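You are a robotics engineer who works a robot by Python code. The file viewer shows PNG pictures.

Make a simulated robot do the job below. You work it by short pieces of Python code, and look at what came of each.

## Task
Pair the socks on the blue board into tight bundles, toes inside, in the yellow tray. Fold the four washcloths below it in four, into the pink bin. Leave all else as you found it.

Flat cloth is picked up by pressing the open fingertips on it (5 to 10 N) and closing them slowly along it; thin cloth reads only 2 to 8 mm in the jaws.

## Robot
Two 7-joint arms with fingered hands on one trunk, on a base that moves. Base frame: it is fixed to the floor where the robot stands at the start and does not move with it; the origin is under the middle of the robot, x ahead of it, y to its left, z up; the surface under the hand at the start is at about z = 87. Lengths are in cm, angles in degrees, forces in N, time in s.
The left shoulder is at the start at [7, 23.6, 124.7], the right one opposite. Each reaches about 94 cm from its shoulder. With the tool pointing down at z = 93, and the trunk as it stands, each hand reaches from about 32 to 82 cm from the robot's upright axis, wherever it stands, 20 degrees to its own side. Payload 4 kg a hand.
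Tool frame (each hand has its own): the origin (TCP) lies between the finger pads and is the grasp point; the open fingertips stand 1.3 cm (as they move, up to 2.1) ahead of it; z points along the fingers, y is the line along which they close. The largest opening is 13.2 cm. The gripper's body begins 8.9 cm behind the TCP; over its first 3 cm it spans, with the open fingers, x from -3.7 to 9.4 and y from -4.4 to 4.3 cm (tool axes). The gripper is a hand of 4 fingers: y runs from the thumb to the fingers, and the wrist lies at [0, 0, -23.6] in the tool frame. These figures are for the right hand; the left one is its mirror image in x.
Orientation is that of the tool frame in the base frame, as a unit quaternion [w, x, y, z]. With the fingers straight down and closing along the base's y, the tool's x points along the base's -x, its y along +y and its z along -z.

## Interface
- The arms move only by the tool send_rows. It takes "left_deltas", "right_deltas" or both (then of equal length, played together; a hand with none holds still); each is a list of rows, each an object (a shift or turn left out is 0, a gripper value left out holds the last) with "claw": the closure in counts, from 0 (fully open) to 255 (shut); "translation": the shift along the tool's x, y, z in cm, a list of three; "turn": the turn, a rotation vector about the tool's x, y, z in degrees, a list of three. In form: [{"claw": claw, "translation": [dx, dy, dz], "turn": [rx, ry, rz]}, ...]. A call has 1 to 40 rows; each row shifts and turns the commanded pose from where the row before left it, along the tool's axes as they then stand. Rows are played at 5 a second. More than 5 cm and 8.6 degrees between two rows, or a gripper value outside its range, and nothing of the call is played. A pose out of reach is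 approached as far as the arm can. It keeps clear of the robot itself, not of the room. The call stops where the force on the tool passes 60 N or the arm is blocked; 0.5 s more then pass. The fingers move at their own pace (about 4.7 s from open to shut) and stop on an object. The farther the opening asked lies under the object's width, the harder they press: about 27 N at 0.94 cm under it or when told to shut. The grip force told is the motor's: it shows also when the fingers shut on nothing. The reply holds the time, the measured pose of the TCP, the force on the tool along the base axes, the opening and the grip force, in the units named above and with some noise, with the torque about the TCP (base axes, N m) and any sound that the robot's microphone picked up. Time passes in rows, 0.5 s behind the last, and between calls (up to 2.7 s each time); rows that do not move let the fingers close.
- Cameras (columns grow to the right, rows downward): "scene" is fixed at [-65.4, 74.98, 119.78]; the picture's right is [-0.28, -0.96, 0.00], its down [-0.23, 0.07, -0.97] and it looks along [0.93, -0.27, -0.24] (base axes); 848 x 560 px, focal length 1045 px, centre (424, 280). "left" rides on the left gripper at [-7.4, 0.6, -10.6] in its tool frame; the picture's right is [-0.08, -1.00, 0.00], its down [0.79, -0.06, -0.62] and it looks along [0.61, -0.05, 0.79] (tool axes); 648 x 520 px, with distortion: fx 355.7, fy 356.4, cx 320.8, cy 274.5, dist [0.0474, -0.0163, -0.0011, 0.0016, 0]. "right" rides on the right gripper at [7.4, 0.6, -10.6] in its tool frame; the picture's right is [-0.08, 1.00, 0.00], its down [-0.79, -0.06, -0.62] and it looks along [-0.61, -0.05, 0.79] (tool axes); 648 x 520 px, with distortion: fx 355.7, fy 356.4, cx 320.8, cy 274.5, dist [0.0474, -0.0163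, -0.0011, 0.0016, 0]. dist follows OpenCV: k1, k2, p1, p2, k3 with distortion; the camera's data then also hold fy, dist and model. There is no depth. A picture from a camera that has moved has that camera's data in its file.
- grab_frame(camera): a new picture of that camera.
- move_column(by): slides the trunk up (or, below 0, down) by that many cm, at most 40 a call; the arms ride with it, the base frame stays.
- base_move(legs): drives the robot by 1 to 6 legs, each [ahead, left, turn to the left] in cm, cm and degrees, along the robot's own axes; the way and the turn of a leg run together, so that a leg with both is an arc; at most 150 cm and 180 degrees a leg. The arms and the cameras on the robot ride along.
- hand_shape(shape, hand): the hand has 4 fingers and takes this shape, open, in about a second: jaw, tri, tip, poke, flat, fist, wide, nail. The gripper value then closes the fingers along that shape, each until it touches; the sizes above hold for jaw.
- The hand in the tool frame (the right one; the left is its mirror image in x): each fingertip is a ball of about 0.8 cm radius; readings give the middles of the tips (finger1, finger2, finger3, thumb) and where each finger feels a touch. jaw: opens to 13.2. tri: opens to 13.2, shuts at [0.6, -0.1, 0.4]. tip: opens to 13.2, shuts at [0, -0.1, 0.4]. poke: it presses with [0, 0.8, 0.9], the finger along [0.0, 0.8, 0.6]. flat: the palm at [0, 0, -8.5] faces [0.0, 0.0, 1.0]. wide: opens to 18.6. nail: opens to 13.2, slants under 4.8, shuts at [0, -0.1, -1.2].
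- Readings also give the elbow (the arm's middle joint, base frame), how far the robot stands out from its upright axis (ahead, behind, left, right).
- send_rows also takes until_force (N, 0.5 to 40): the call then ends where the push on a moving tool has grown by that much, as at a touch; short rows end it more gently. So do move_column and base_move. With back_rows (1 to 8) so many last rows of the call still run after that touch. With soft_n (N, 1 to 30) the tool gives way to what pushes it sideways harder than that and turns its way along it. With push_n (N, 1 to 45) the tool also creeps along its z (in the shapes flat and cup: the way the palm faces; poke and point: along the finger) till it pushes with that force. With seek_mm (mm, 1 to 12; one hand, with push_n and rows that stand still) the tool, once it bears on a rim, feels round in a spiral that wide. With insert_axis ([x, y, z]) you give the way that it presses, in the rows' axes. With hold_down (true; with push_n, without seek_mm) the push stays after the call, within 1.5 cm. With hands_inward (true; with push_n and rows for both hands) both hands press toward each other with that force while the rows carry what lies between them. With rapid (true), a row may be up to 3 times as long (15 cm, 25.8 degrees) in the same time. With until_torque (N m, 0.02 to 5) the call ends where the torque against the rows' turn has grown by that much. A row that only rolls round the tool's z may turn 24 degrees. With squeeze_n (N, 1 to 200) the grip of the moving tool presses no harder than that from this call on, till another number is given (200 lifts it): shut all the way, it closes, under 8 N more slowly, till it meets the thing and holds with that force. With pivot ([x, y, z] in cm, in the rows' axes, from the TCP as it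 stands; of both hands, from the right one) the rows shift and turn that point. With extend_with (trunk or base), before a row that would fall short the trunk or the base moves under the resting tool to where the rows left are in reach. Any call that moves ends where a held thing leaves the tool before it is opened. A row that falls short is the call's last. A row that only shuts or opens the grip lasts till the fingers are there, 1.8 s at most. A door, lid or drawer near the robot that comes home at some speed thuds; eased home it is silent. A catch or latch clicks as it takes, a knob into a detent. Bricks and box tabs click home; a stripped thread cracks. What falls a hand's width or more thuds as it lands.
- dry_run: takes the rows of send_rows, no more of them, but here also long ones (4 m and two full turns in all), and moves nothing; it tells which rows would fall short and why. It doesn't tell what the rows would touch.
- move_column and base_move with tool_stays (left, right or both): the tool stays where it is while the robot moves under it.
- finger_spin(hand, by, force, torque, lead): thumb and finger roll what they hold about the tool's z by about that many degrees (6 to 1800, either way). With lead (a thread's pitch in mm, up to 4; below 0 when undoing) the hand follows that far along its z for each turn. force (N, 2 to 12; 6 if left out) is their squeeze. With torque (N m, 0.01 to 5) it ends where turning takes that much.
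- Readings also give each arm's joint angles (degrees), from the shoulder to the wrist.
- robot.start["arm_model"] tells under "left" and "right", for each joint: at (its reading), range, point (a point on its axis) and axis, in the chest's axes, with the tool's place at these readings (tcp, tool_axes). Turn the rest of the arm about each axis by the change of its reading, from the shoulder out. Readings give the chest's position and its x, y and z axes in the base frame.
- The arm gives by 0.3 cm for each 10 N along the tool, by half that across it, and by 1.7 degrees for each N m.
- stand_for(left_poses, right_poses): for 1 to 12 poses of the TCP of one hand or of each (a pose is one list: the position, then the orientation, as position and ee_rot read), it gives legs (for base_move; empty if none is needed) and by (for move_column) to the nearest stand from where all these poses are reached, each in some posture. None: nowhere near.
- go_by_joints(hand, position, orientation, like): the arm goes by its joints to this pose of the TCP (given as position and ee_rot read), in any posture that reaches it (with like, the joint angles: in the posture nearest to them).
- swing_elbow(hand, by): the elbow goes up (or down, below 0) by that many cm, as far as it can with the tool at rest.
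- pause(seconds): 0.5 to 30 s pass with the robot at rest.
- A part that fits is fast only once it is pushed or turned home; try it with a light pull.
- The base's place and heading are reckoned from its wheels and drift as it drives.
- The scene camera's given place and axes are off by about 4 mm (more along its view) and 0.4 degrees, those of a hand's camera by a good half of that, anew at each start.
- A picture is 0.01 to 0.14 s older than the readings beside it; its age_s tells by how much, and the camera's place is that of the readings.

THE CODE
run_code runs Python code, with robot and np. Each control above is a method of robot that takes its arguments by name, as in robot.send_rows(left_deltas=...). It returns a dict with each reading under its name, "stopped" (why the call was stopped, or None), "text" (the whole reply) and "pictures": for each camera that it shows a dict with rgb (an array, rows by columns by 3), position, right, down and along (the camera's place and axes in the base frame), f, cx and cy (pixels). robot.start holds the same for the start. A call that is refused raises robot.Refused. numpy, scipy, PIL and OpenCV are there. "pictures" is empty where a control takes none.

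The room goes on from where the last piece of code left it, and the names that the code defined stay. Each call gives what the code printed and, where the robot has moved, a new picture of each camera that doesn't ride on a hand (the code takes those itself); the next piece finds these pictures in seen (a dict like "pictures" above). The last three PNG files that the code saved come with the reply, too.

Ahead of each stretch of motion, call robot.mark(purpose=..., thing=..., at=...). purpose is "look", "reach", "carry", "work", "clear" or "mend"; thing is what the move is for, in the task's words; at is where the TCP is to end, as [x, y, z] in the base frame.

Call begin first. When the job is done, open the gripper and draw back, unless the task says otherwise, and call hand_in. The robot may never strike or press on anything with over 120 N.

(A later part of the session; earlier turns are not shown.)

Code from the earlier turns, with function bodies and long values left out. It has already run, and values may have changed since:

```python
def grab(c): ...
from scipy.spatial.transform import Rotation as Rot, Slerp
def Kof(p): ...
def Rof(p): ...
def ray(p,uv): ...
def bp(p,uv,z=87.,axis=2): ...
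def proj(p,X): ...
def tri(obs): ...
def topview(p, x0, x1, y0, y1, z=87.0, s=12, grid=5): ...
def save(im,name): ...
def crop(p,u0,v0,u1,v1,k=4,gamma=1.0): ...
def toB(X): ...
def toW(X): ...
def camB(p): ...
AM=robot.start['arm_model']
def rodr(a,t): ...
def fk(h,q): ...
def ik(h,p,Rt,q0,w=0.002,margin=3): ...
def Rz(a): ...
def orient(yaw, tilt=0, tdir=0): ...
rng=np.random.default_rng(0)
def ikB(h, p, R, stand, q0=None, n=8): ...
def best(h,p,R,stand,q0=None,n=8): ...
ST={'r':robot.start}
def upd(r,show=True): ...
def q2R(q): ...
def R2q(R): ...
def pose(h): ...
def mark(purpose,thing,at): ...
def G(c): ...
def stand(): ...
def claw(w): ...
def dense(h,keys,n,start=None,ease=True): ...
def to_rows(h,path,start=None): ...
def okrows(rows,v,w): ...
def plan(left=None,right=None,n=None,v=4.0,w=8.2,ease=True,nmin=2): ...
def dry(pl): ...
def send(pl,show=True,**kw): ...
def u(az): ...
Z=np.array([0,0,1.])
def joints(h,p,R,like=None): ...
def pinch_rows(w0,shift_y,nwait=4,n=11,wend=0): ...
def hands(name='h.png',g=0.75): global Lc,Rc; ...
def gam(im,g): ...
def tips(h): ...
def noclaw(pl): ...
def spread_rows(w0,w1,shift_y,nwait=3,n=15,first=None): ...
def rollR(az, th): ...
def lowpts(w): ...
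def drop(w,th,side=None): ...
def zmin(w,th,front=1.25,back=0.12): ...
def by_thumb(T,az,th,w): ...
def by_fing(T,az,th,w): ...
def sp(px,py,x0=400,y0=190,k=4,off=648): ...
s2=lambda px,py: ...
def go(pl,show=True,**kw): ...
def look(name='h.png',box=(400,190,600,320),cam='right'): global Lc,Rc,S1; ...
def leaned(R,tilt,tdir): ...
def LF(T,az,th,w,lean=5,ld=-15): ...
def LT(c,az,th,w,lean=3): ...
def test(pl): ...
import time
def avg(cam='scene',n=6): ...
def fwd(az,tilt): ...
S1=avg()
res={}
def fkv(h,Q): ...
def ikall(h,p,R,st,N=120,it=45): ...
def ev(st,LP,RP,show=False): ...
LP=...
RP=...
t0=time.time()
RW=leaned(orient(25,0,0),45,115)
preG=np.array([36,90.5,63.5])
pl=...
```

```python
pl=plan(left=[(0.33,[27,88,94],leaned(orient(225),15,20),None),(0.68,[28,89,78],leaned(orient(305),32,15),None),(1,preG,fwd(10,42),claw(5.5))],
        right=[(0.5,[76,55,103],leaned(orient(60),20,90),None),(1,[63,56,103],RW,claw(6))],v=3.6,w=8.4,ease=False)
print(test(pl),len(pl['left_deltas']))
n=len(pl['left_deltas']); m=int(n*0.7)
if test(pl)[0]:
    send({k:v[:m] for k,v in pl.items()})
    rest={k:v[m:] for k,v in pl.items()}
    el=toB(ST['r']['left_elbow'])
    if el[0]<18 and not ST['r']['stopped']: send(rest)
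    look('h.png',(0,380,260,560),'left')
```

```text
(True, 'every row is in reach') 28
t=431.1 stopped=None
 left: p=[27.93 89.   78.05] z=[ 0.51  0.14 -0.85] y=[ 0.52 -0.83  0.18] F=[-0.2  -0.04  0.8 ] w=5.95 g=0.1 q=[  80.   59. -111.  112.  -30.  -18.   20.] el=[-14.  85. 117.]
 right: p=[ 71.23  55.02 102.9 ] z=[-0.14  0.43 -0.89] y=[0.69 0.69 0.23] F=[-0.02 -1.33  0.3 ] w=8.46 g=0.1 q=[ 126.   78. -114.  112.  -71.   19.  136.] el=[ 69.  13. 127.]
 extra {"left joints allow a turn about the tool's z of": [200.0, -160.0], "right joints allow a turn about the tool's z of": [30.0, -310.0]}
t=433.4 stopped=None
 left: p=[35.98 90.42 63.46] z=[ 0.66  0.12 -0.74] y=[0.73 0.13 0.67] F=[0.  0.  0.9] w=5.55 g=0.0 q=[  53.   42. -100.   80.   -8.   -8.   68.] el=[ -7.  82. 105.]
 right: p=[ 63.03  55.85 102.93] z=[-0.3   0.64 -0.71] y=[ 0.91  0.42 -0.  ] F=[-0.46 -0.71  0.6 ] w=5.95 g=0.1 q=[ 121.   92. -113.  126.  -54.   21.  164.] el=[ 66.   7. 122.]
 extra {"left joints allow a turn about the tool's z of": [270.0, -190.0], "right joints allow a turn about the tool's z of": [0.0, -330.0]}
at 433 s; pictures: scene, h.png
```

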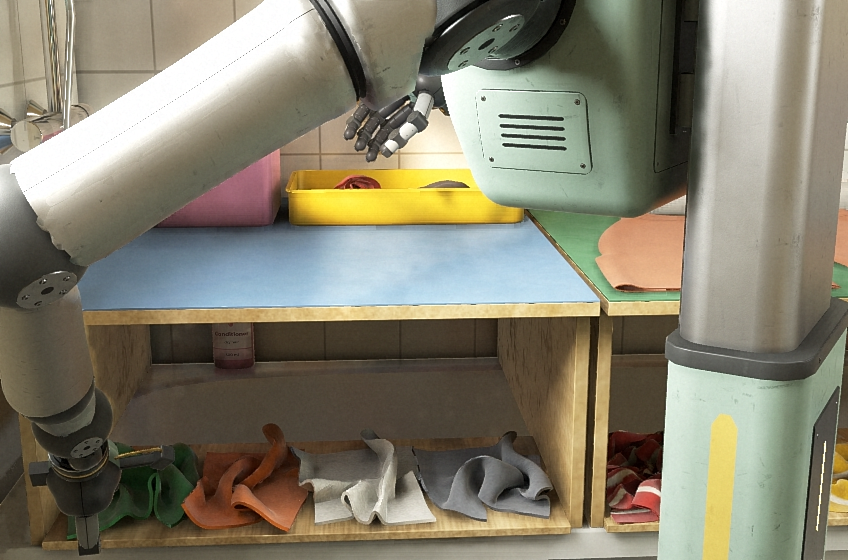

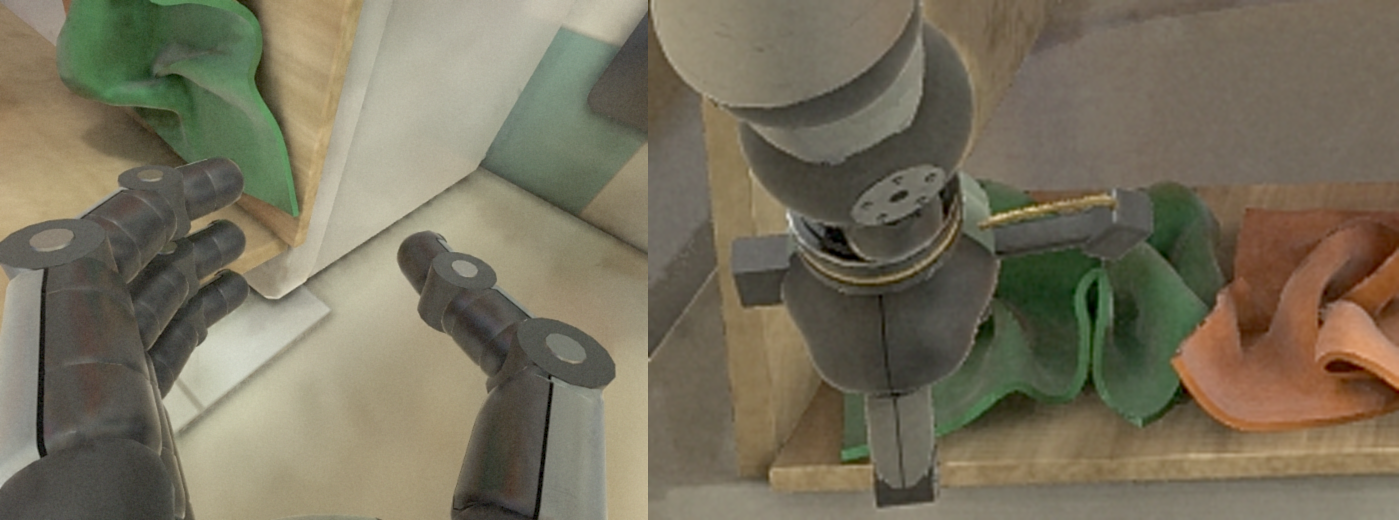

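```python
Lc=avg('left',3)
save(crop(Lc,130,0,400,320,3,0.7),'a.png')
print(Lc['position'])
print('corner',tri([(Lc,(294,215)),(S1,(67.5,535.5))]))
print('shelf corner',tri([(Lc,(295,246)),(S1,(42.3,542))]))
for z in (56.3,56.6,56.9):
    print(z,bp(Lc,[(295,246),(322,140),(352,0)],z))
save(gam(topview(Lc,36,60,80,102,57.0,30,2),0.6),'t.png')
```

```text
[30.8  82.   71.75]
corner (array([43.1 , 95.93, 56.91]), [0.011178010891761176, 0.011178010891735493])
shelf corner (array([43.15, 99.11, 56.09]), [0.02604267634846802, 0.026042676348464126])
56.3 [[42.96 98.84 56.3 ]
 [42.62 90.69 56.3 ]
 [42.66 84.48 56.3 ]]
56.6 [[42.72 98.51 56.6 ]
 [42.39 90.52 56.6 ]
 [42.43 84.44 56.6 ]]
56.9 [[42.48 98.19 56.9 ]
 [42.16 90.35 56.9 ]
 [42.2  84.39 56.9 ]]
at 433 s; pictures: a.png, t.png
```

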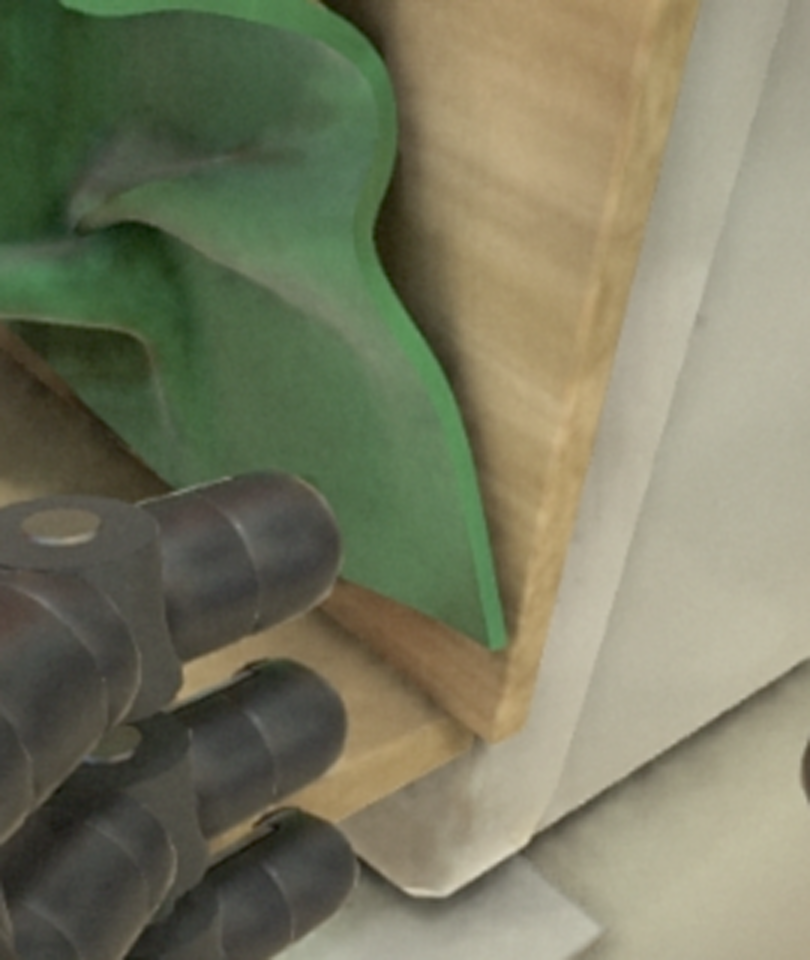

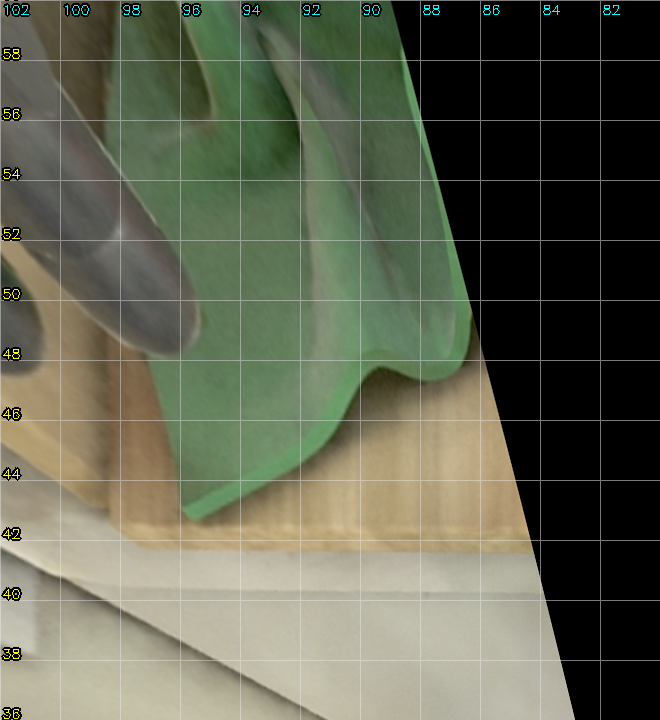

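```python
def FT(F,T,az):
    # pose from the middle finger tip F and the thumb tip T (board frame); returns p,R,claw
    F=np.array(F,float);T=np.array(T,float);d=F-T;du=d@u(az);D=np.hypot(du,d[2])
    tilt=np.degrees(np.arctan2(d[2],du)+0.2/D)
    R=fwd(az,tilt);w=max(D-1.8,0)
    return F-R@np.array([0,w/2+0.86,0.6]),R,claw(w)
def P3(U,V0,z,az,U0): return np.array([U,V0+(U-U0)*np.tan(np.radians(az)),z])
az=4
Pg=lambda U,z:P3(U,94.1,z,az,46.6)
p1,R1,c1=FT(Pg(44,62.5),Pg(38.8,58.5),az)
p2,R2,c2=FT(Pg(46.6,58.9),Pg(41.5,55.4),az)
go(plan(left=[(0.55,p1,R1,c1),(1,p2,R2,c2)],v=1.8,w=4,nmin=8),show=False,squeeze_n=12)
print(tips('left'))
r=send(plan(left=[(1,p2-1.9*Z,R2,None)],n=10,ease=False),until_force=2.5)
print(tips('left'))
look('h.png',(0,380,260,560),'left')
```

```text
[[46.62 91.88 58.94]
 [46.48 94.25 58.97]
 [46.35 96.6  58.98]
 [41.36 93.93 55.38]]
t=438.7 stopped=stopped in row 10 (left hand): the force on the tool changed by as much as was asked; the commanded pose now lies on the row's line, as far along as the tool got
 left: p=[43.81 93.91 56.31] z=[ 0.6   0.04 -0.8 ] y=[0.8  0.06 0.6 ] F=[-0.01  0.51  2.4 ] w=4.43 g=0.0 q=[  53.   14. -103.   33.  -16.   14.   65.] el=[  9.  78. 101.]
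 right: p=[ 63.14  55.92 102.89] z=[-0.3   0.64 -0.71] y=[ 0.91  0.42 -0.  ] F=[-0.66 -0.75  0.6 ] w=5.98 g=0.1 q=[ 121.   91. -113.  126.  -54.   21.  164.] el=[ 66.   7. 122.]
 extra {"left joints allow a turn about the tool's z of": [270.0, -260.0], 'stopped in row 10 (left hand)': "the force on the tool changed by as much as was asked; the commanded pose now lies on the row's line, as far along as the tool got"}
[[46.75 91.81 57.75]
 [46.62 94.2  57.84]
 [46.33 96.48 57.71]
 [41.41 93.75 54.06]]
at 439 s; pictures: scene, h.png
```

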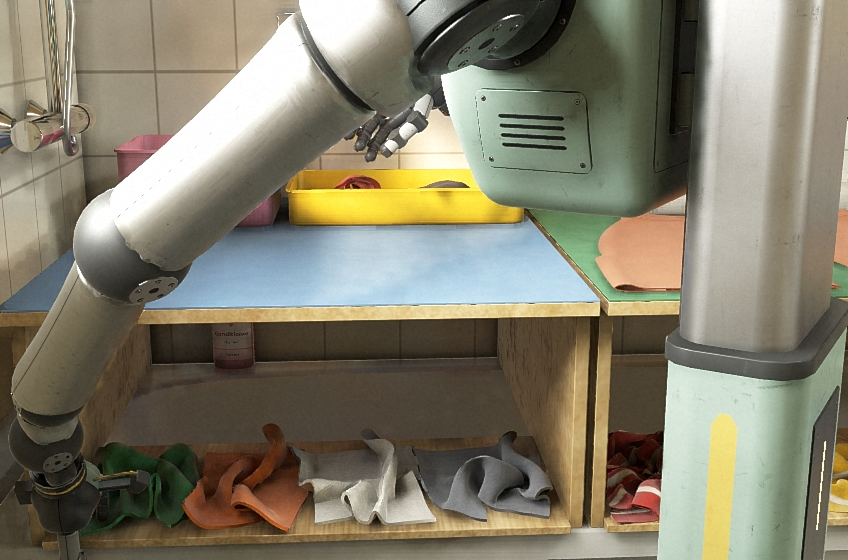

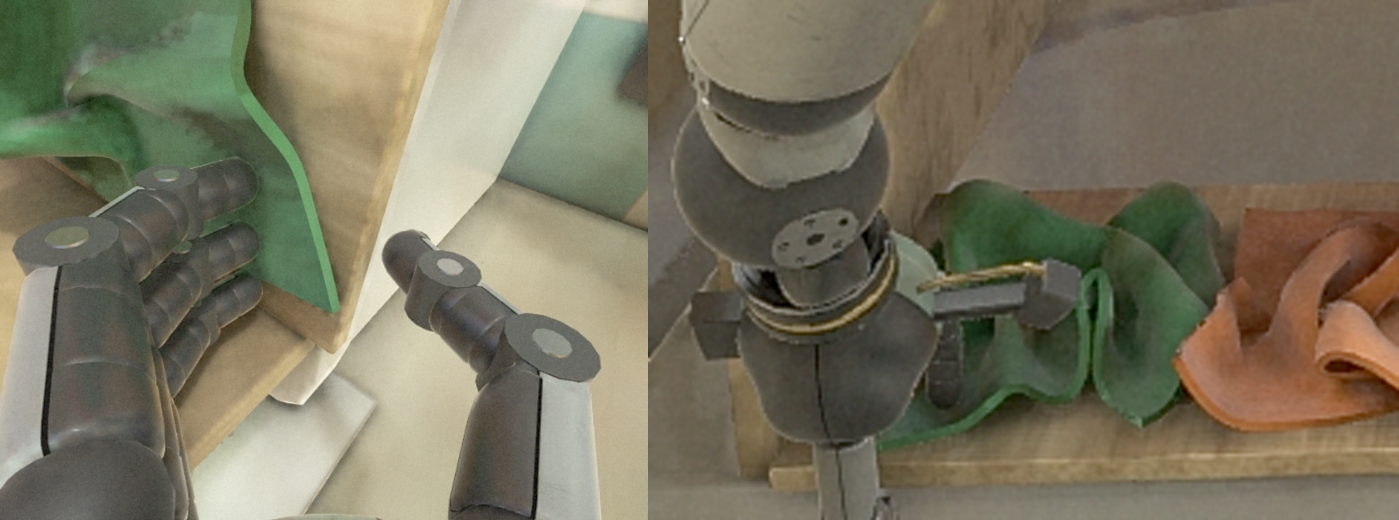

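```python
zf=57.72
k=[]
for s,Uf,Ut,zt in [(0.15,46.55,41.55,54.3),(0.55,44.9,41.7,55.4),(1,43.3,41.7,55.55)]:
    p,R,c=FT(Pg(Uf,zf),Pg(Ut,zt),az); k.append((s,p,R,c))
pl=plan(left=k,n=13,ease=False); pl['left_deltas']=[{}]+pl['left_deltas']
r=go(pl,push_n=4,squeeze_n=8)
print(tips('left'))
look('h.png',(0,380,260,560),'left')
```

```text
t=442.0 stopped=None
 left: p=[42.19 93.8  56.7 ] z=[ 0.84  0.06 -0.54] y=[0.54 0.04 0.84] F=[-1.94 -0.01  0.  ] w=2.11 g=5.3 q=[ 42.  16. -94.  27.   6.  30.  60.] el=[ 6. 75. 96.]
 right: p=[ 63.14  55.92 102.92] z=[-0.3   0.64 -0.71] y=[ 0.91  0.42 -0.  ] F=[-0.46 -0.71  0.7 ] w=5.98 g=0.0 q=[ 121.   91. -113.  126.  -54.   21.  164.] el=[ 66.   7. 122.]
 extra {'left_touch': [None, None, None, [-0.15, -1.14, 0.68]], "left joints allow a turn about the tool's z of": [260.0, -150.0]}
[[43.53 91.58 57.88]
 [43.57 93.86 57.87]
 [43.41 96.14 57.78]
 [41.37 93.73 55.09]]
at 442 s; pictures: scene, h.png
```

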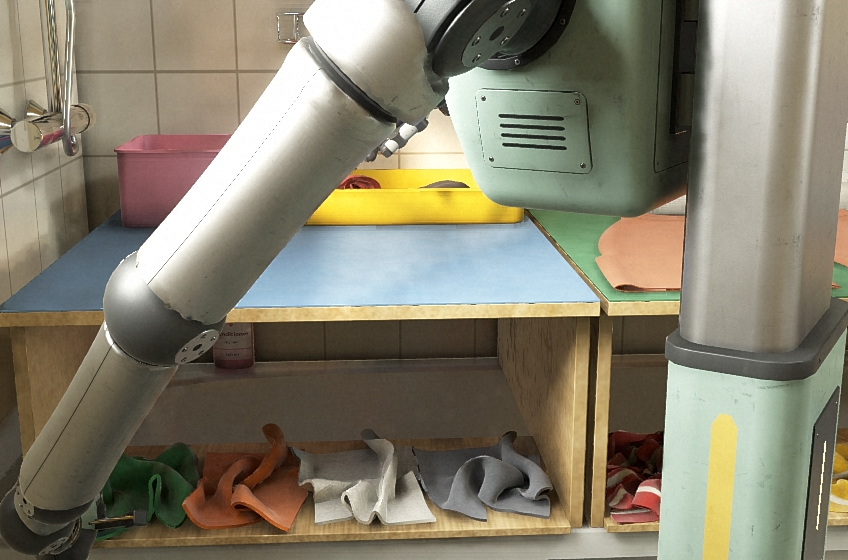

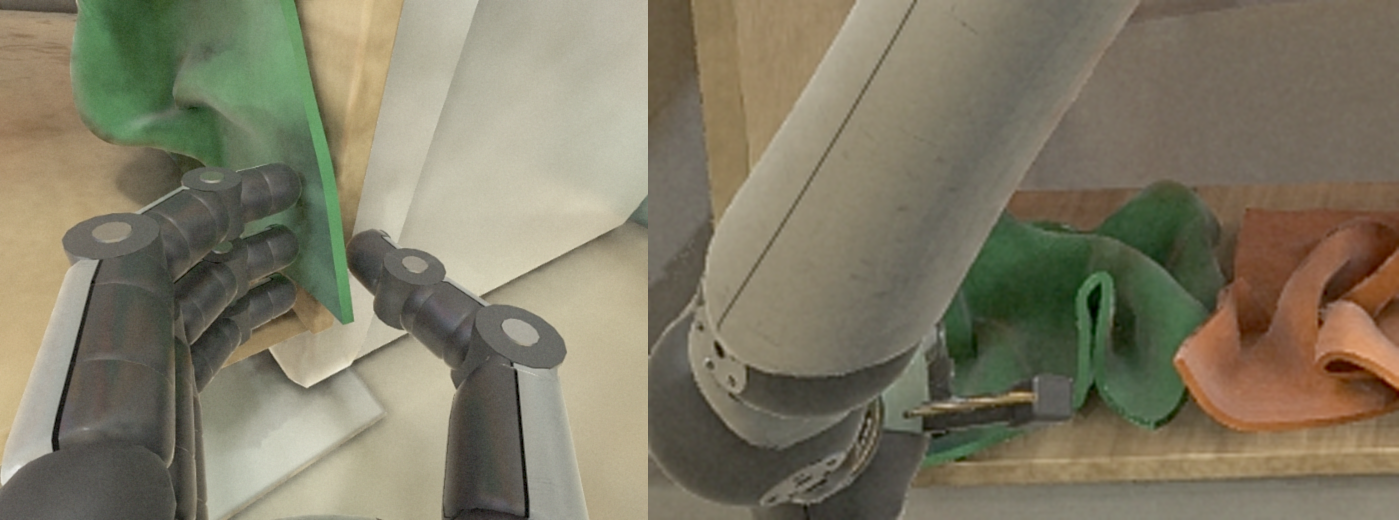

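```python
k=[]
for s,Uf,z_,Ut,zt in [(0.5,42.5,57.7,41.2,55.3),(0.8,41.9,57.7,40.9,55.7),(1,41.3,57.9,40.5,56.4)]:
    p,R,c=FT(Pg(Uf,z_),Pg(Ut,zt),az); k.append((s,p,R,c)); print(p,R[:,2],c)
k[-1]=(1,k[-1][1],k[-2][2],255)
pl=plan(left=k,n=8,ease=False); pl['left_deltas']+=[{}]*2
r=go(pl,squeeze_n=8)
print(tips('left'))
look('h.png',(0,380,260,560),'left')
```

```text
[41.41 93.74 56.74] [ 0.91  0.06 -0.41] 237.01511688785826
[40.95 93.7  56.92] [ 0.93  0.06 -0.37] 246.5548425086571
[40.43 93.67 57.32] [ 0.93  0.06 -0.36] 255.0
t=446.9 stopped=None
 left: p=[40.68 93.39 57.65] z=[ 0.91  0.07 -0.42] y=[0.42 0.03 0.91] F=[ 0.24 -0.15  1.1 ] w=0.59 g=7.3 q=[ 36.  17. -78.  25.   2.  38.  46.] el=[ 4. 73. 95.]
 right: p=[ 63.13  55.91 102.91] z=[-0.3   0.64 -0.71] y=[ 0.91  0.42 -0.  ] F=[-0.34 -0.79  0.6 ] w=5.98 g=0.1 q=[ 121.   91. -113.  126.  -54.   21.  164.] el=[ 66.   7. 122.]
 extra {'left_mean force': [0.13, -0.39, 1.08], 'right_mean force': [-0.56, -0.8, 0.69], "left joints allow a turn about the tool's z of": [240.0, -150.0]}
[[41.54 91.19 58.05]
 [41.56 93.43 58.45]
 [41.21 95.73 58.19]
 [40.52 93.4  56.88]]
at 447 s; pictures: scene, h.png
```

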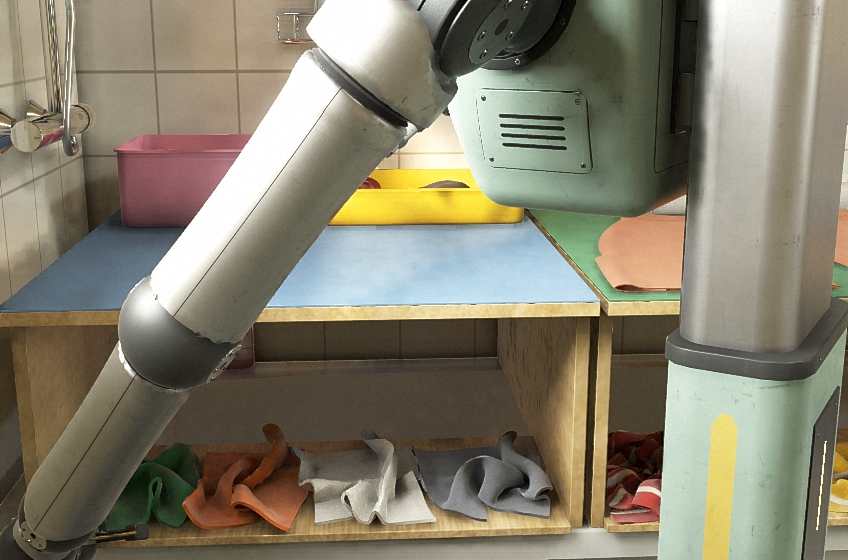

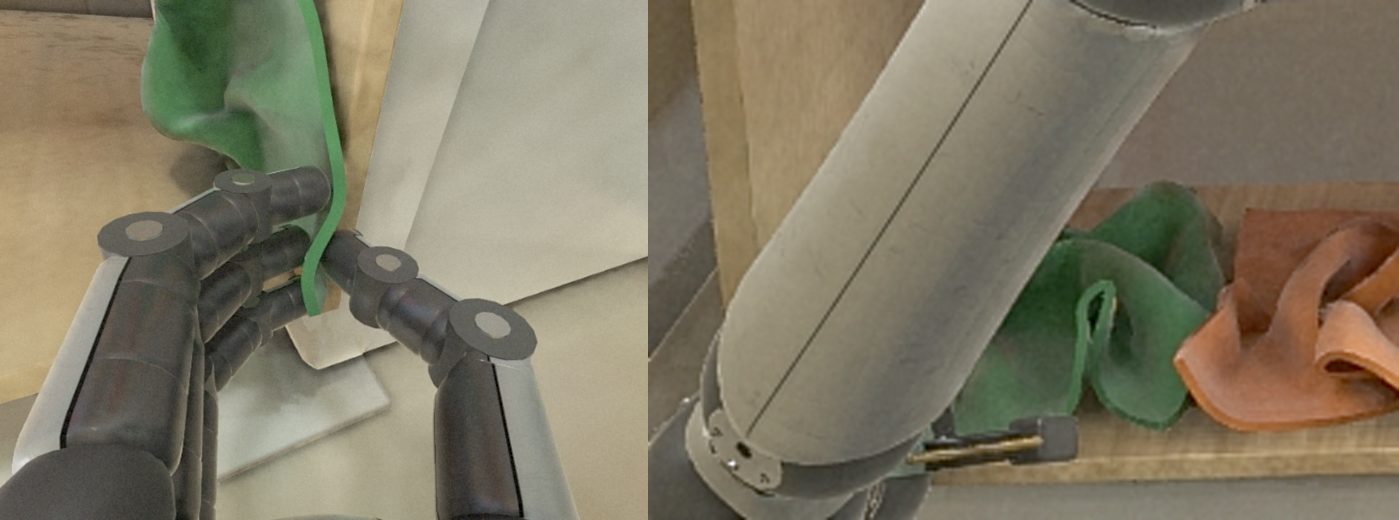

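```python
mark('carry','green washcloth',[52,74,122])
pl=plan(left=[(0.35,[38.5,92.3,63],fwd(5,55),None),(1,[32,88,78],fwd(8,42),None)],v=2.4,w=5)
go(pl)
look('h0.png',(0,330,330,560),'left')
if ST['r']['left_gripper_width']>0.2 and not ST['r']['stopped']:
    upd(robot.move_column(by=21))
    look('h.png',(0,130,500,560),'left')
```

```text
t=450.3 stopped=None
 left: p=[31.91 88.02 77.95] z=[ 0.66  0.09 -0.74] y=[0.74 0.1  0.67] F=[0.08 0.12 0.6 ] w=0.37 g=7.7 q=[ 46.  59. -73. 108. -31. -16.  68.] el=[-16.  81. 108.]
 right: p=[ 63.09  55.95 102.92] z=[-0.3   0.64 -0.71] y=[ 0.91  0.42 -0.  ] F=[-0.42 -0.91  0.3 ] w=5.98 g=0.1 q=[ 121.   91. -113.  126.  -54.   21.  164.] el=[ 66.   7. 122.]
 extra {"left joints allow a turn about the tool's z of": [250.0, -110.0]}
t=454.1 stopped=None
 left: p=[31.92 88.07 98.9 ] z=[ 0.66  0.09 -0.74] y=[0.74 0.1  0.67] F=[-0.01 -0.41  0.4 ] w=0.37 g=8.3 q=[ 47.  59. -74. 108. -31. -16.  68.] el=[-16.  81. 130.]
 right: p=[ 63.12  55.95 123.86] z=[-0.3   0.64 -0.71] y=[ 0.91  0.42 -0.  ] F=[ 0.01 -1.02  0.6 ] w=5.98 g=0.0 q=[ 123.   91. -115.  126.  -54.   21.  164.] el=[ 66.   7. 143.]
at 454 s; pictures: scene, h0.png, h.png
```

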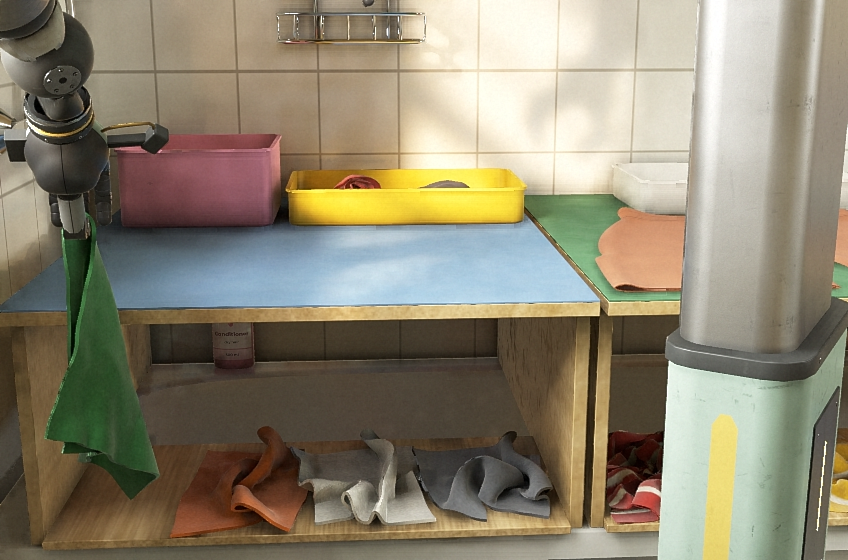

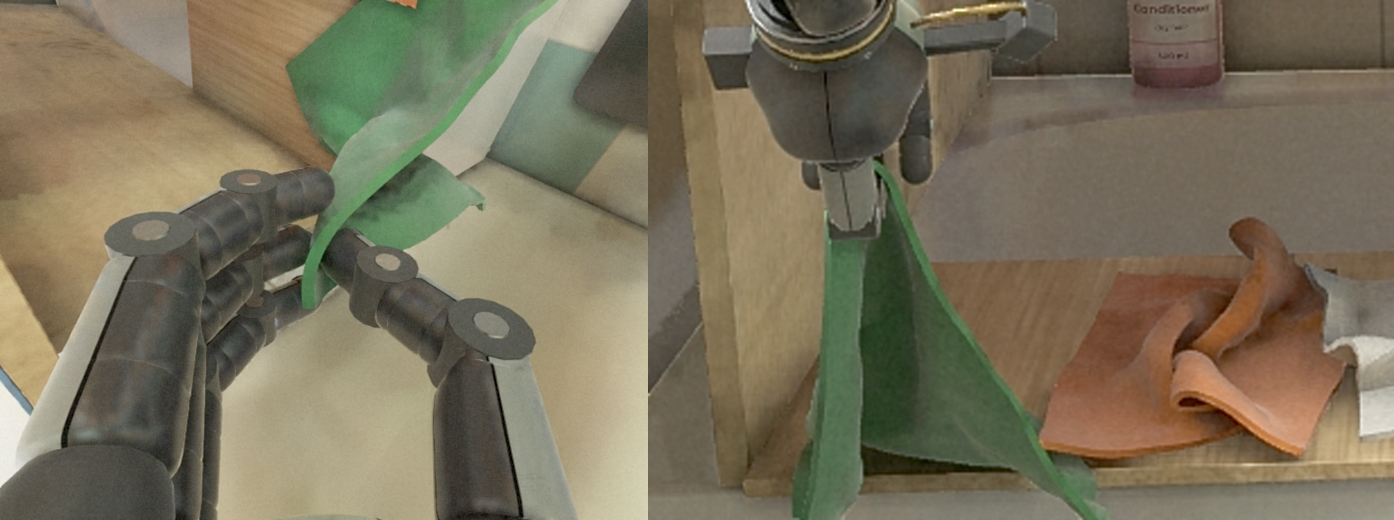

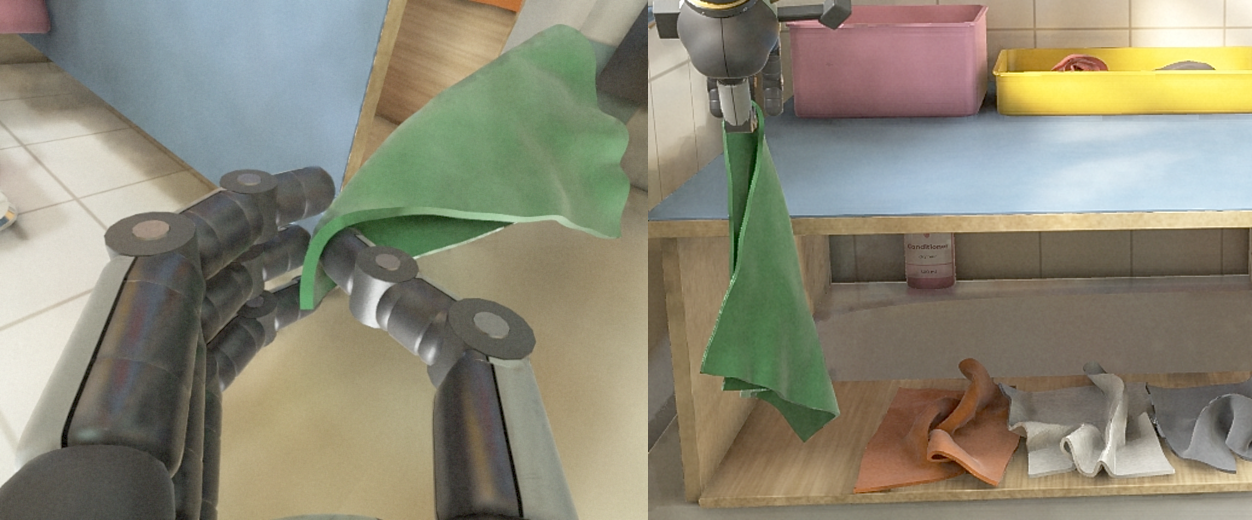

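```python
S1=avg(); Lc=avg('left',3)
save(crop(S1,20,190,200,510,4,0.55),'c.png'); save(crop(Lc,280,0,648,330,3,0.7),'a.png')
B=tri([(Lc,(619,238)),(S1,(46,437))]); print(B, np.linalg.norm(B[0]-pose('left')[0]))
print(bp(S1,(131,498),32,0))
```

```text
(array([23.21, 91.18, 78.21]), [0.14198254109505976, 0.1419825410950701]) 22.662446603698747
[32.   85.21 67.01]
at 459 s; pictures: c.png, a.png
```

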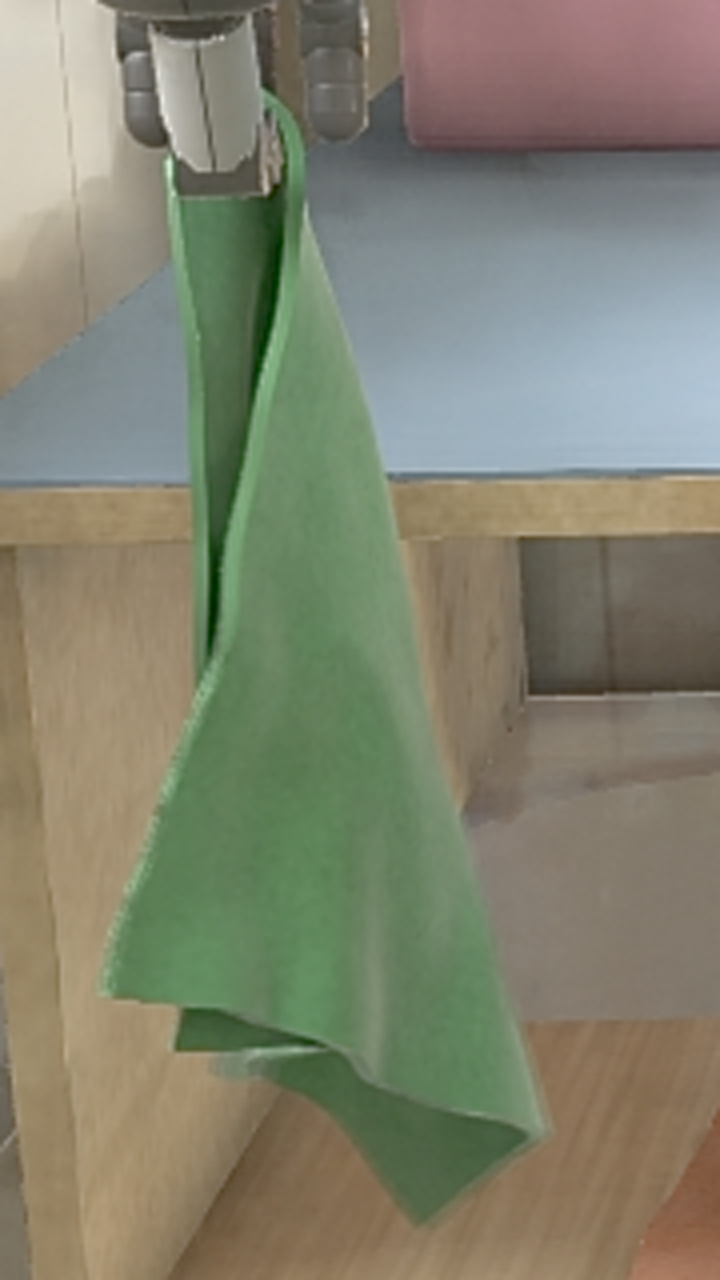

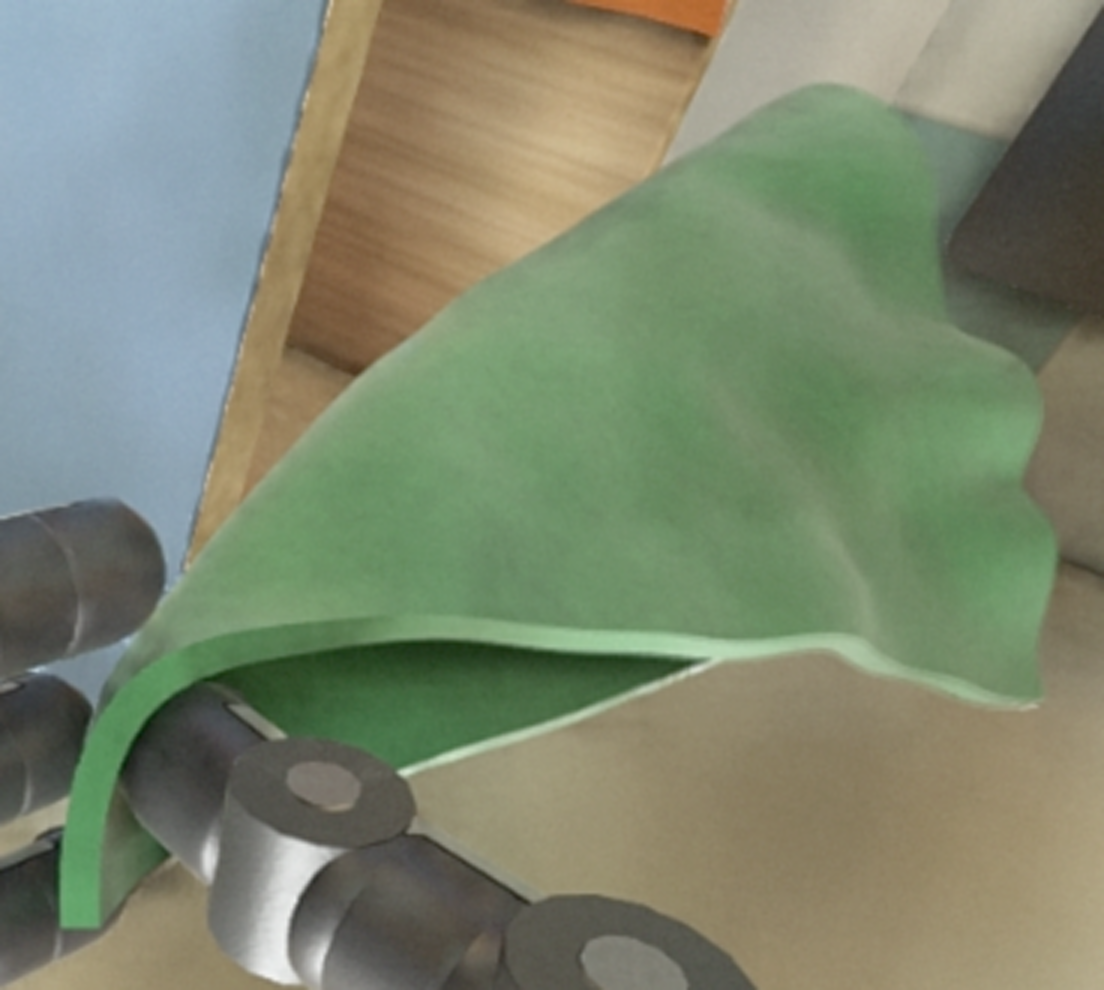

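```python
def curvetri(pa,ca,pb,cb):
    cb=np.array(cb,float); t=np.linspace(0,len(cb)-1,40*len(cb)); cbd=np.c_[np.interp(t,np.arange(len(cb)),cb[:,0]),np.interp(t,np.arange(len(cb)),cb[:,1])]
    out=[]
    for a in ca:
        o=np.array(pa['position']); d=bp(pa,a,0.0)-o; d/=np.linalg.norm(d)
        if d@np.array(pa['along'])<0: d=-d
        s=np.arange(5,200,0.05); X=o+s[:,None]*d
        uv=np.array(proj(pb,X))
        from scipy.spatial import cKDTree
        dist,idx=cKDTree(cbd).query(uv); i=dist.argmin(); out.append(np.r_[X[i],dist[i]])
    return np.array(out)
ca=[(280+x/3,y/3) for x,y in [(250,650),(450,625),(720,645),(860,660),(950,690),(1035,705)]]
cb=[(20+x/4,190+y/4) for x,y in [(270,95),(298,150),(292,270),(250,420),(225,620),(200,710),(160,820),(120,930),(102,992)]]
print(curvetri(Lc,ca,S1,cb))
ca=[(280+x/3,y/3) for x,y in [(1040,700),(1057,560),(1025,480),(1042,410),(1020,355),(945,315),(935,180),(880,100),(820,85)]]
cb=[(20+x/4,190+y/4) for x,y in [(102,992),(200,1005),(320,1040),(380,1090),(470,1112),(545,1135)]]
print(curvetri(Lc,ca,S1,cb))
```

```text
[[31.81 87.06 97.11  0.16]
 [31.39 88.47 91.58  0.06]
 [28.26 88.8  86.95  0.13]
 [26.35 88.91 84.58  2.76]
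 [24.96 88.55 84.97  2.84]
 [23.91 88.05 85.3   4.88]]
[[23.09 90.61 78.08  0.26]
 [24.57 88.33 76.8   0.12]
 [26.03 87.42 75.74  0.31]
 [26.65 86.3  74.67  0.21]
 [27.74 85.73 73.32  0.17]
 [29.66 85.66 72.27  0.16]
 [31.79 83.46 70.51  0.21]
 [34.22 82.42 68.91  2.04]
 [35.95 82.51 68.13  4.25]]
at 459 s; pictures: none, as the robot has not moved
```

```python
pL0,RL0=pose('left')
e1=np.array([0.49,-0.19,0.85]);e2=np.array([0.5,-0.72,-0.48]);e1/=np.linalg.norm(e1);e2-=e1*(e1@e2);e2/=np.linalg.norm(e2)
nT=-np.cross(e1,e2); Brel=np.array([23.15,90.9,78.15])-pL0
print(nT,Brel)
def rgrip(psi,lean,thumbT,pL):
    Q=Rz(psi); z=Q@(np.cos(np.radians(lean))*e2-np.sin(np.radians(lean))*e1); y=Q@nT*(-1 if thumbT else 1)
    return pL+Q@(Brel+2.2*e1+2.2*e2),np.c_[np.cross(y,z),y,z]
def mg(h,p,R,st,N=30):
    M,Q,El=ikall(h,p,R,st,N,32); return (int(M[0]),Q[0].round().astype(int),El[0].round().astype(int)) if len(M) else (-9,None,None)
t0=time.time();out=[]
for H in (5,25,45):
  st=(13.2,33,H,145)
  for pL in ([55,50,120],[55,65,120],[65,55,120],[65,68,120],[50,78,120]):
    pL=np.array(pL,float)
    for psi in (20,45,70):
        a=mg('left',pL,fwd(8+psi,60),st)
        if a[0]<8: continue
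        for tT in (0,1):
            b_=mg('right',*rgrip(psi,15,tT,pL),st)
            out.append((min(a[0],b_[0]),H,pL,psi,tT,a,b_))
out.sort(key=lambda t:-t[0])
for o in out[:22]: print(o)
print(time.time()-t0)
```

```text
[-0.7  -0.66  0.26] [ -8.77   2.83 -20.75]
(0, 45, array([ 65.,  55., 120.]), 20, 0, (22, array([ 58,   0, -86, 104,  -3, -90,  80]), array([ 25,  73, 127])), (0, array([  91,  -19, -147,   80,  -83,   13,  -22]), array([ 49,  53, 143])))
(0, 45, array([ 65.,  55., 120.]), 20, 1, (22, array([ 58,   0, -86, 104,  -3, -90,  80]), array([ 25,  73, 127])), (0, array([  91,  -18, -146,   79,  -84,   12,  157]), array([ 49,  53, 143])))
(-9, 5, array([ 65.,  68., 120.]), 20, 0, (8, array([ 10,  27,  -3, 135, -75, -94, 109]), array([ 25,  73, 115])), (-9, None, None))
(-9, 5, array([ 65.,  68., 120.]), 20, 1, (8, array([ 10,  27,  -3, 135, -75, -94, 109]), array([ 25,  73, 115])), (-9, None, None))
(-9, 25, array([ 65.,  55., 120.]), 20, 0, (14, array([  59,   20,  -85,  119,    2, -101,   84]), array([ 32,  78, 128])), (-9, None, None))
(-9, 25, array([ 65.,  55., 120.]), 20, 1, (14, array([  59,   20,  -85,  119,    2, -101,   84]), array([ 32,  78, 128])), (-9, None, None))
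(-9, 25, array([ 65.,  68., 120.]), 20, 0, (23, array([ 42,  30, -49, 120, -54, -87, 111]), array([ 23,  81, 123])), (-9, None, None))
(-9, 25, array([ 65.,  68., 120.]), 20, 1, (23, array([ 42,  30, -49, 120, -54, -87, 111]), array([ 23,  81, 123])), (-9, None, None))
(-9, 45, array([ 55.,  50., 120.]), 20, 0, (9, array([  59,    1,  -95,  121,   -5, -105,   90]), array([ 24,  74, 127])), (-9, None, None))
(-9, 45, array([ 55.,  50., 120.]), 20, 1, (9, array([  59,    1,  -95,  121,   -5, -105,   90]), array([ 24,  74, 127])), (-9, None, None))
(-9, 45, array([ 55.,  65., 120.]), 20, 0, (20, array([  66,   19, -104,  124,   53,  -89,   41]), array([ 17,  82, 131])), (-9, None, None))
(-9, 45, array([ 55.,  65., 120.]), 20, 1, (20, array([  66,   19, -104,  124,   53,  -89,   41]), array([ 17,  82, 131])), (-9, None, None))
(-9, 45, array([ 65.,  68., 120.]), 20, 0, (36, array([ 54,  13, -72, 106, -19, -77,  83]), array([ 18,  78, 126])), (-9, None, None))
(-9, 45, array([ 65.,  68., 120.]), 20, 1, (36, array([ 54,  13, -72, 106, -19, -77,  83]), array([ 18,  78, 126])), (-9, None, None))
(-9, 45, array([ 65.,  68., 120.]), 45, 0, (15, array([  59,    0,  -78,   93,  -13, -100,   95]), array([ 25,  74, 128])), (-9, None, None))
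(-9, 45, array([ 65.,  68., 120.]), 45, 1, (15, array([  59,    0,  -78,   93,  -13, -100,   95]), array([ 25,  74, 128])), (-9, None, None))
(-9, 45, array([ 50.,  78., 120.]), 20, 0, (15, array([ 66,  45, -80, 128, -39, -65, 114]), array([  3,  88, 135])), (-9, None, None))
(-9, 45, array([ 50.,  78., 120.]), 20, 1, (15, array([ 66,  45, -80, 128, -39, -65, 114]), array([  3,  88, 135])), (-9, None, None))
(-9, 45, array([ 50.,  78., 120.]), 45, 0, (15, array([ 53,  30, -76, 123,  -6, -99,  88]), array([  9,  83, 127])), (-9, None, None))
(-9, 45, array([ 50.,  78., 120.]), 45, 1, (15, array([ 53,  30, -76, 123,  -6, -99,  88]), array([  9,  83, 127])), (-9, None, None))
1.31874680519104
at 459 s; pictures: none, as the robot has not moved
```

```python
st=stand(); print(st)
for yaw in (140,120):
  for lean,ld in [(10,60),(25,70),(25,45),(35,60)]:
    pl=plan(left=[(0.3,[33,86,108],leaned(orient(-55),32,15),None),(0.62,[40,82,119],leaned(orient(-130),25,30),None),(1,[50,76,120.5],leaned(orient(yaw),lean,ld),None)],v=3,w=8.2)
    print(yaw,lean,ld,len(pl['left_deltas']),test(pl))
def show(h,p,R,st,neg=None):
    M,Q,El=ikall(h,p,R,st,100,35)
    if neg is not None:
        k=(Q[:,6]<0)==neg; M,Q,El=M[k],Q[k],El[k]
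    print(h[0],np.round(p,1),(int(M[0]),Q[0].round().astype(int),El[0].round().astype(int)) if len(M) else None)
show('left',[50,76,120.5],leaned(orient(140),25,60),st,True)
show('right',*rgrip(132,15,1,np.array([50,76,120.5])),st)
for V,z,t in [(64,113,0),(80,100,0),(64,90.5,15)]:
    for ln in (15,30):
        show('left',[38,V,z],leaned(orient(90,t,90),ln,0),st,True)
    show('right',[59,V,z],leaned(orient(270,t+15,90),0,0),st)
```

```text
(np.float64(13.197309236744264), np.float64(33.040452916232006), np.float64(54.9), 142.9)
140 10 60 39 (True, 'every row is in reach')
140 25 70 39 (True, 'every row is in reach')
140 25 45 39 (True, 'every row is in reach')
140 35 60 39 (True, 'every row is in reach')
Traceback (most recent call last):
  File "code116", line 5, in <module>
    print(yaw,lean,ld,len(pl['left_deltas']),test(pl))
                                             ~~~~^^^^
  File "code70", line 3, in test
    t=robot.dry_run(**pl)['text']; return 'every row is in reach' in t, t.split('\n')[0][:170]
      ~~~~~~~~~~~~~^^^^^^
Refused: the rows must be a list of 1 to 40 entries
at 459 s; pictures: scene
```

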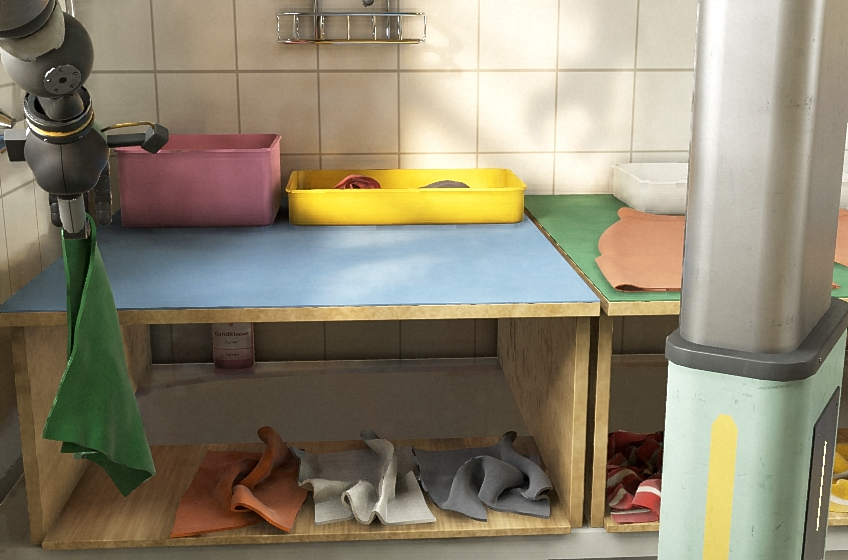

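```python
def show(h,p,R,st,neg=None):
    M,Q,El=ikall(h,p,R,st,100,35)
    if neg is not None:
        k=(Q[:,6]<0)==neg; M,Q,El=M[k],Q[k],El[k]
    print(h[0],np.round(p,1),(int(M[0]),Q[0].round().astype(int),El[0].round().astype(int)) if len(M) else None)
show('left',[50,76,120.5],leaned(orient(140),20,70),st,True)
show('right',*rgrip(132,15,1,np.array([50,76,120.5])),st)
for V,z,t in [(64,113,0),(80,100,0),(64,90.5,15)]:
    for ln in (15,30):
        show('left',[38,V,z],leaned(orient(90,t,90),ln,0),st,True)
    show('left',[38,V,z],leaned(orient(90,t,90),30,0),st,False)
    show('right',[59,V,z],leaned(orient(270,t+15,90),0,0),st)
for y in (0,180):
  for h in ('left','right'):
    print(y); show(h,[37.5,69,88],orient(y,65,0),st); show(h,[38,69,101],orient(y,30,0),st); show(h,[48,69,92],orient(y,0,0),st)
```

```text
l [ 50.   76.  120.5] (14, array([ 126,   -8, -123,   91,  -60,   17,  -88]), array([ 21,  71, 162]))
r [ 53.8  70.6 100.6] (24, array([ -7,  18, -20, 120,  -9, -58, -88]), array([ 44,  19, 109]))
l [ 38  64 113] (18, array([ 105,   17, -105,  126,  -64,   -6, -127]), array([ 11,  83, 151]))
l [ 38  64 113] (9, array([  83,   29,  -87,  135,  -73,  -28, -135]), array([  5,  86, 139]))
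l [ 38  64 113] (2, array([  -5,  -14,  -28,  136,    1, -112,   59]), array([  6,  47, 109]))
r [ 59  64 113] (20, array([ 108,   49, -113,  118,  -64,   -2,  -58]), array([ 70,  31, 150]))
l [ 38  80 100] (13, array([ 103,   21, -133,  103,  -36,   -2, -156]), array([  9,  85, 148]))
l [ 38  80 100] (9, array([  11,  -10,  -17,  104,   74, -103,  -19]), array([  9,  56, 110]))
l [ 38  80 100] (10, array([ 35,  33, -44, 105, -73, -36, 161]), array([ -5,  78, 120]))
r [ 59  80 100] (31, array([  90,   22, -114,   76,  -52,    0,  -69]), array([ 64,  46, 141]))
l [38.  64.  90.5] (18, array([  74,    4, -119,  104,  -65,  -44, -133]), array([ 17,  79, 132]))
l [38.  64.  90.5] (17, array([  75,   11, -129,  113,  -35,  -59, -147]), array([ 14,  82, 132]))
l [38.  64.  90.5] (31, array([-11,  10, -50, 113,  32, -63,  56]), array([ -8,  51, 109]))
r [59.  64.  90.5] (40, array([  23,   51,  -50,  104,  -43,  -33, -112]), array([ 64,  20, 122]))
0
l [37.5 69.  88. ] (47, array([ -9,  27, -32,  97, -22,  -4,  11]), array([-15,  58, 111]))
l [ 38  69 101] (23, array([ 56,  37, -80, 120, -60, -38,  98]), array([ -3,  83, 127]))
l [48 69 92] (15, array([  79,   -8, -115,   66,  -64,    0,  111]), array([ 23,  75, 136]))
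0
r [37.5 69.  88. ] None
r [ 38  69 101] (0, array([  95,  -19, -123,   91,  -84,   -4, -105]), array([ 43,  59, 144]))
r [48 69 92] (24, array([  86,   15, -122,   88,  -57,   -3, -141]), array([ 61,  50, 139]))
180
l [37.5 69.  88. ] (38, array([  38,   42, -109,   96,   27,   -5, -133]), array([-10,  78, 120]))
l [ 38  69 101] (23, array([ 56,  37, -80, 120, -60, -38, -82]), array([ -3,  83, 127]))
l [48 69 92] (13, array([  74,   -6, -105,   63,  -71,   -8,  -75]), array([ 22,  75, 133]))
180
r [37.5 69.  88. ] None
r [ 38  69 101] (0, array([  95,  -19, -123,   91,  -84,   -4,   75]), array([ 43,  59, 144]))
r [48 69 92] (25, array([  86,   15, -122,   88,  -57,   -3,   39]), array([ 61,  49, 139]))
at 459 s; pictures: none, as the robot has not moved
```

```python
hang=np.array([50,77,121.]);Rh=leaned(orient(140),18,75)
pw,Rw=rgrip(132,15,1,hang); pw=np.array([54,55,107.])
pl=plan(left=[(0.3,[31,86,110],leaned(orient(-58),20,0),None),(0.62,[35,83,120.5],leaned(orient(-133),10,40),None),(1,hang,Rh,None)],
        right=[(0.5,[60,53,115],leaned(orient(100),40,100),None),(1,pw,Rw,claw(6))],v=3,w=8.4,ease=False)
print(len(pl['left_deltas']))
go(pl)
upd(robot.pause(seconds=1.0),False)
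S1=G('scene'); hands('h.png')
```

```text
29
NOT SENT: right hand would fall short: row 20, 21, 22, 23, 24, 25, 26, 27, 29 (row 20: joint 4 at its end (1 is at the shoulder); short by 0.4 cm and 3.0 degrees; the last pose is in reach with the trunk moved by -45.0 cm; with extend_with the robot looks for a place from which the rows are in reach)
left fingertips at the last pose, as now bent (base frame): [[66.4, 66.6, 121.4], [64.3, 65.7, 120.7], [62.8, 63.9, 120.1], [65.5, 64.1, 120.8]]
right fingertips at the last pose, as now bent (base frame): [[60.9, 42.3, 104.1], [61.0, 43.9, 105.8], [61.0, 45.5, 107.4], [68.1, 41.6, 107.9]]
Traceback (most recent call last):
  File "code118", line 6, in <module>
    go(pl)
    ~~^^^^
  File "code44", line 5, in go
    print('NOT SENT:',d['text']); raise SystemExit
                                  ^^^^^^^^^^^^^^^^
SystemExit
at 459 s; pictures: scene
```

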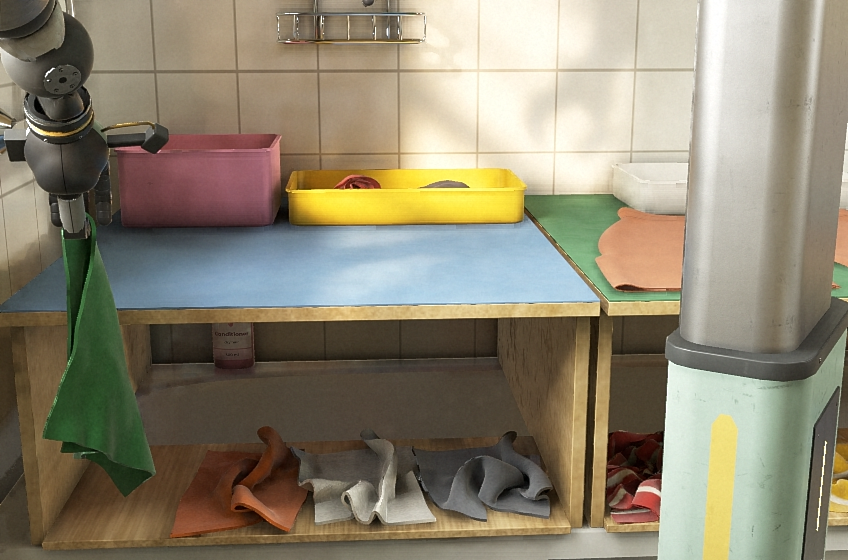

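```python
pw=np.array([57,57,102.])
pl=plan(left=[(0.3,[31,86,110],leaned(orient(-58),20,0),None),(0.62,[35,83,120.5],leaned(orient(-133),10,40),None),(1,hang,Rh,None)],
        right=[(0.5,[63,56,111],leaned(orient(100),40,100),None),(1,pw,Rw,claw(6))],v=3,w=8.4,ease=False)
go(pl)
upd(robot.pause(seconds=1.0),False)
S1=G('scene'); hands('h.png')
```

```text
t=465.8 stopped=None
 left: p=[ 49.99  76.75 121.01] z=[ 0.08  0.3  -0.95] y=[-0.77  0.62  0.13] F=[-0.04  0.2   0.4 ] w=0.09 g=8.1 q=[ 124.   -7. -119.   88.  -65.   18.  -93.] el=[ 20.  72. 161.]
 right: p=[ 57.1   57.06 102.09] z=[ 0.24  0.71 -0.66] y=[-0.96  0.08 -0.26] F=[-0.63 -2.79  0.8 ] w=5.98 g=0.0 q=[  64.   73. -123.  135.   25.  -46.  -44.] el=[ 69.  15. 136.]
 extra {"left joints allow a turn about the tool's z of": [90.0, -270.0], "right joints allow a turn about the tool's z of": [210.0, -130.0]}
at 467 s; pictures: scene, h.png
```

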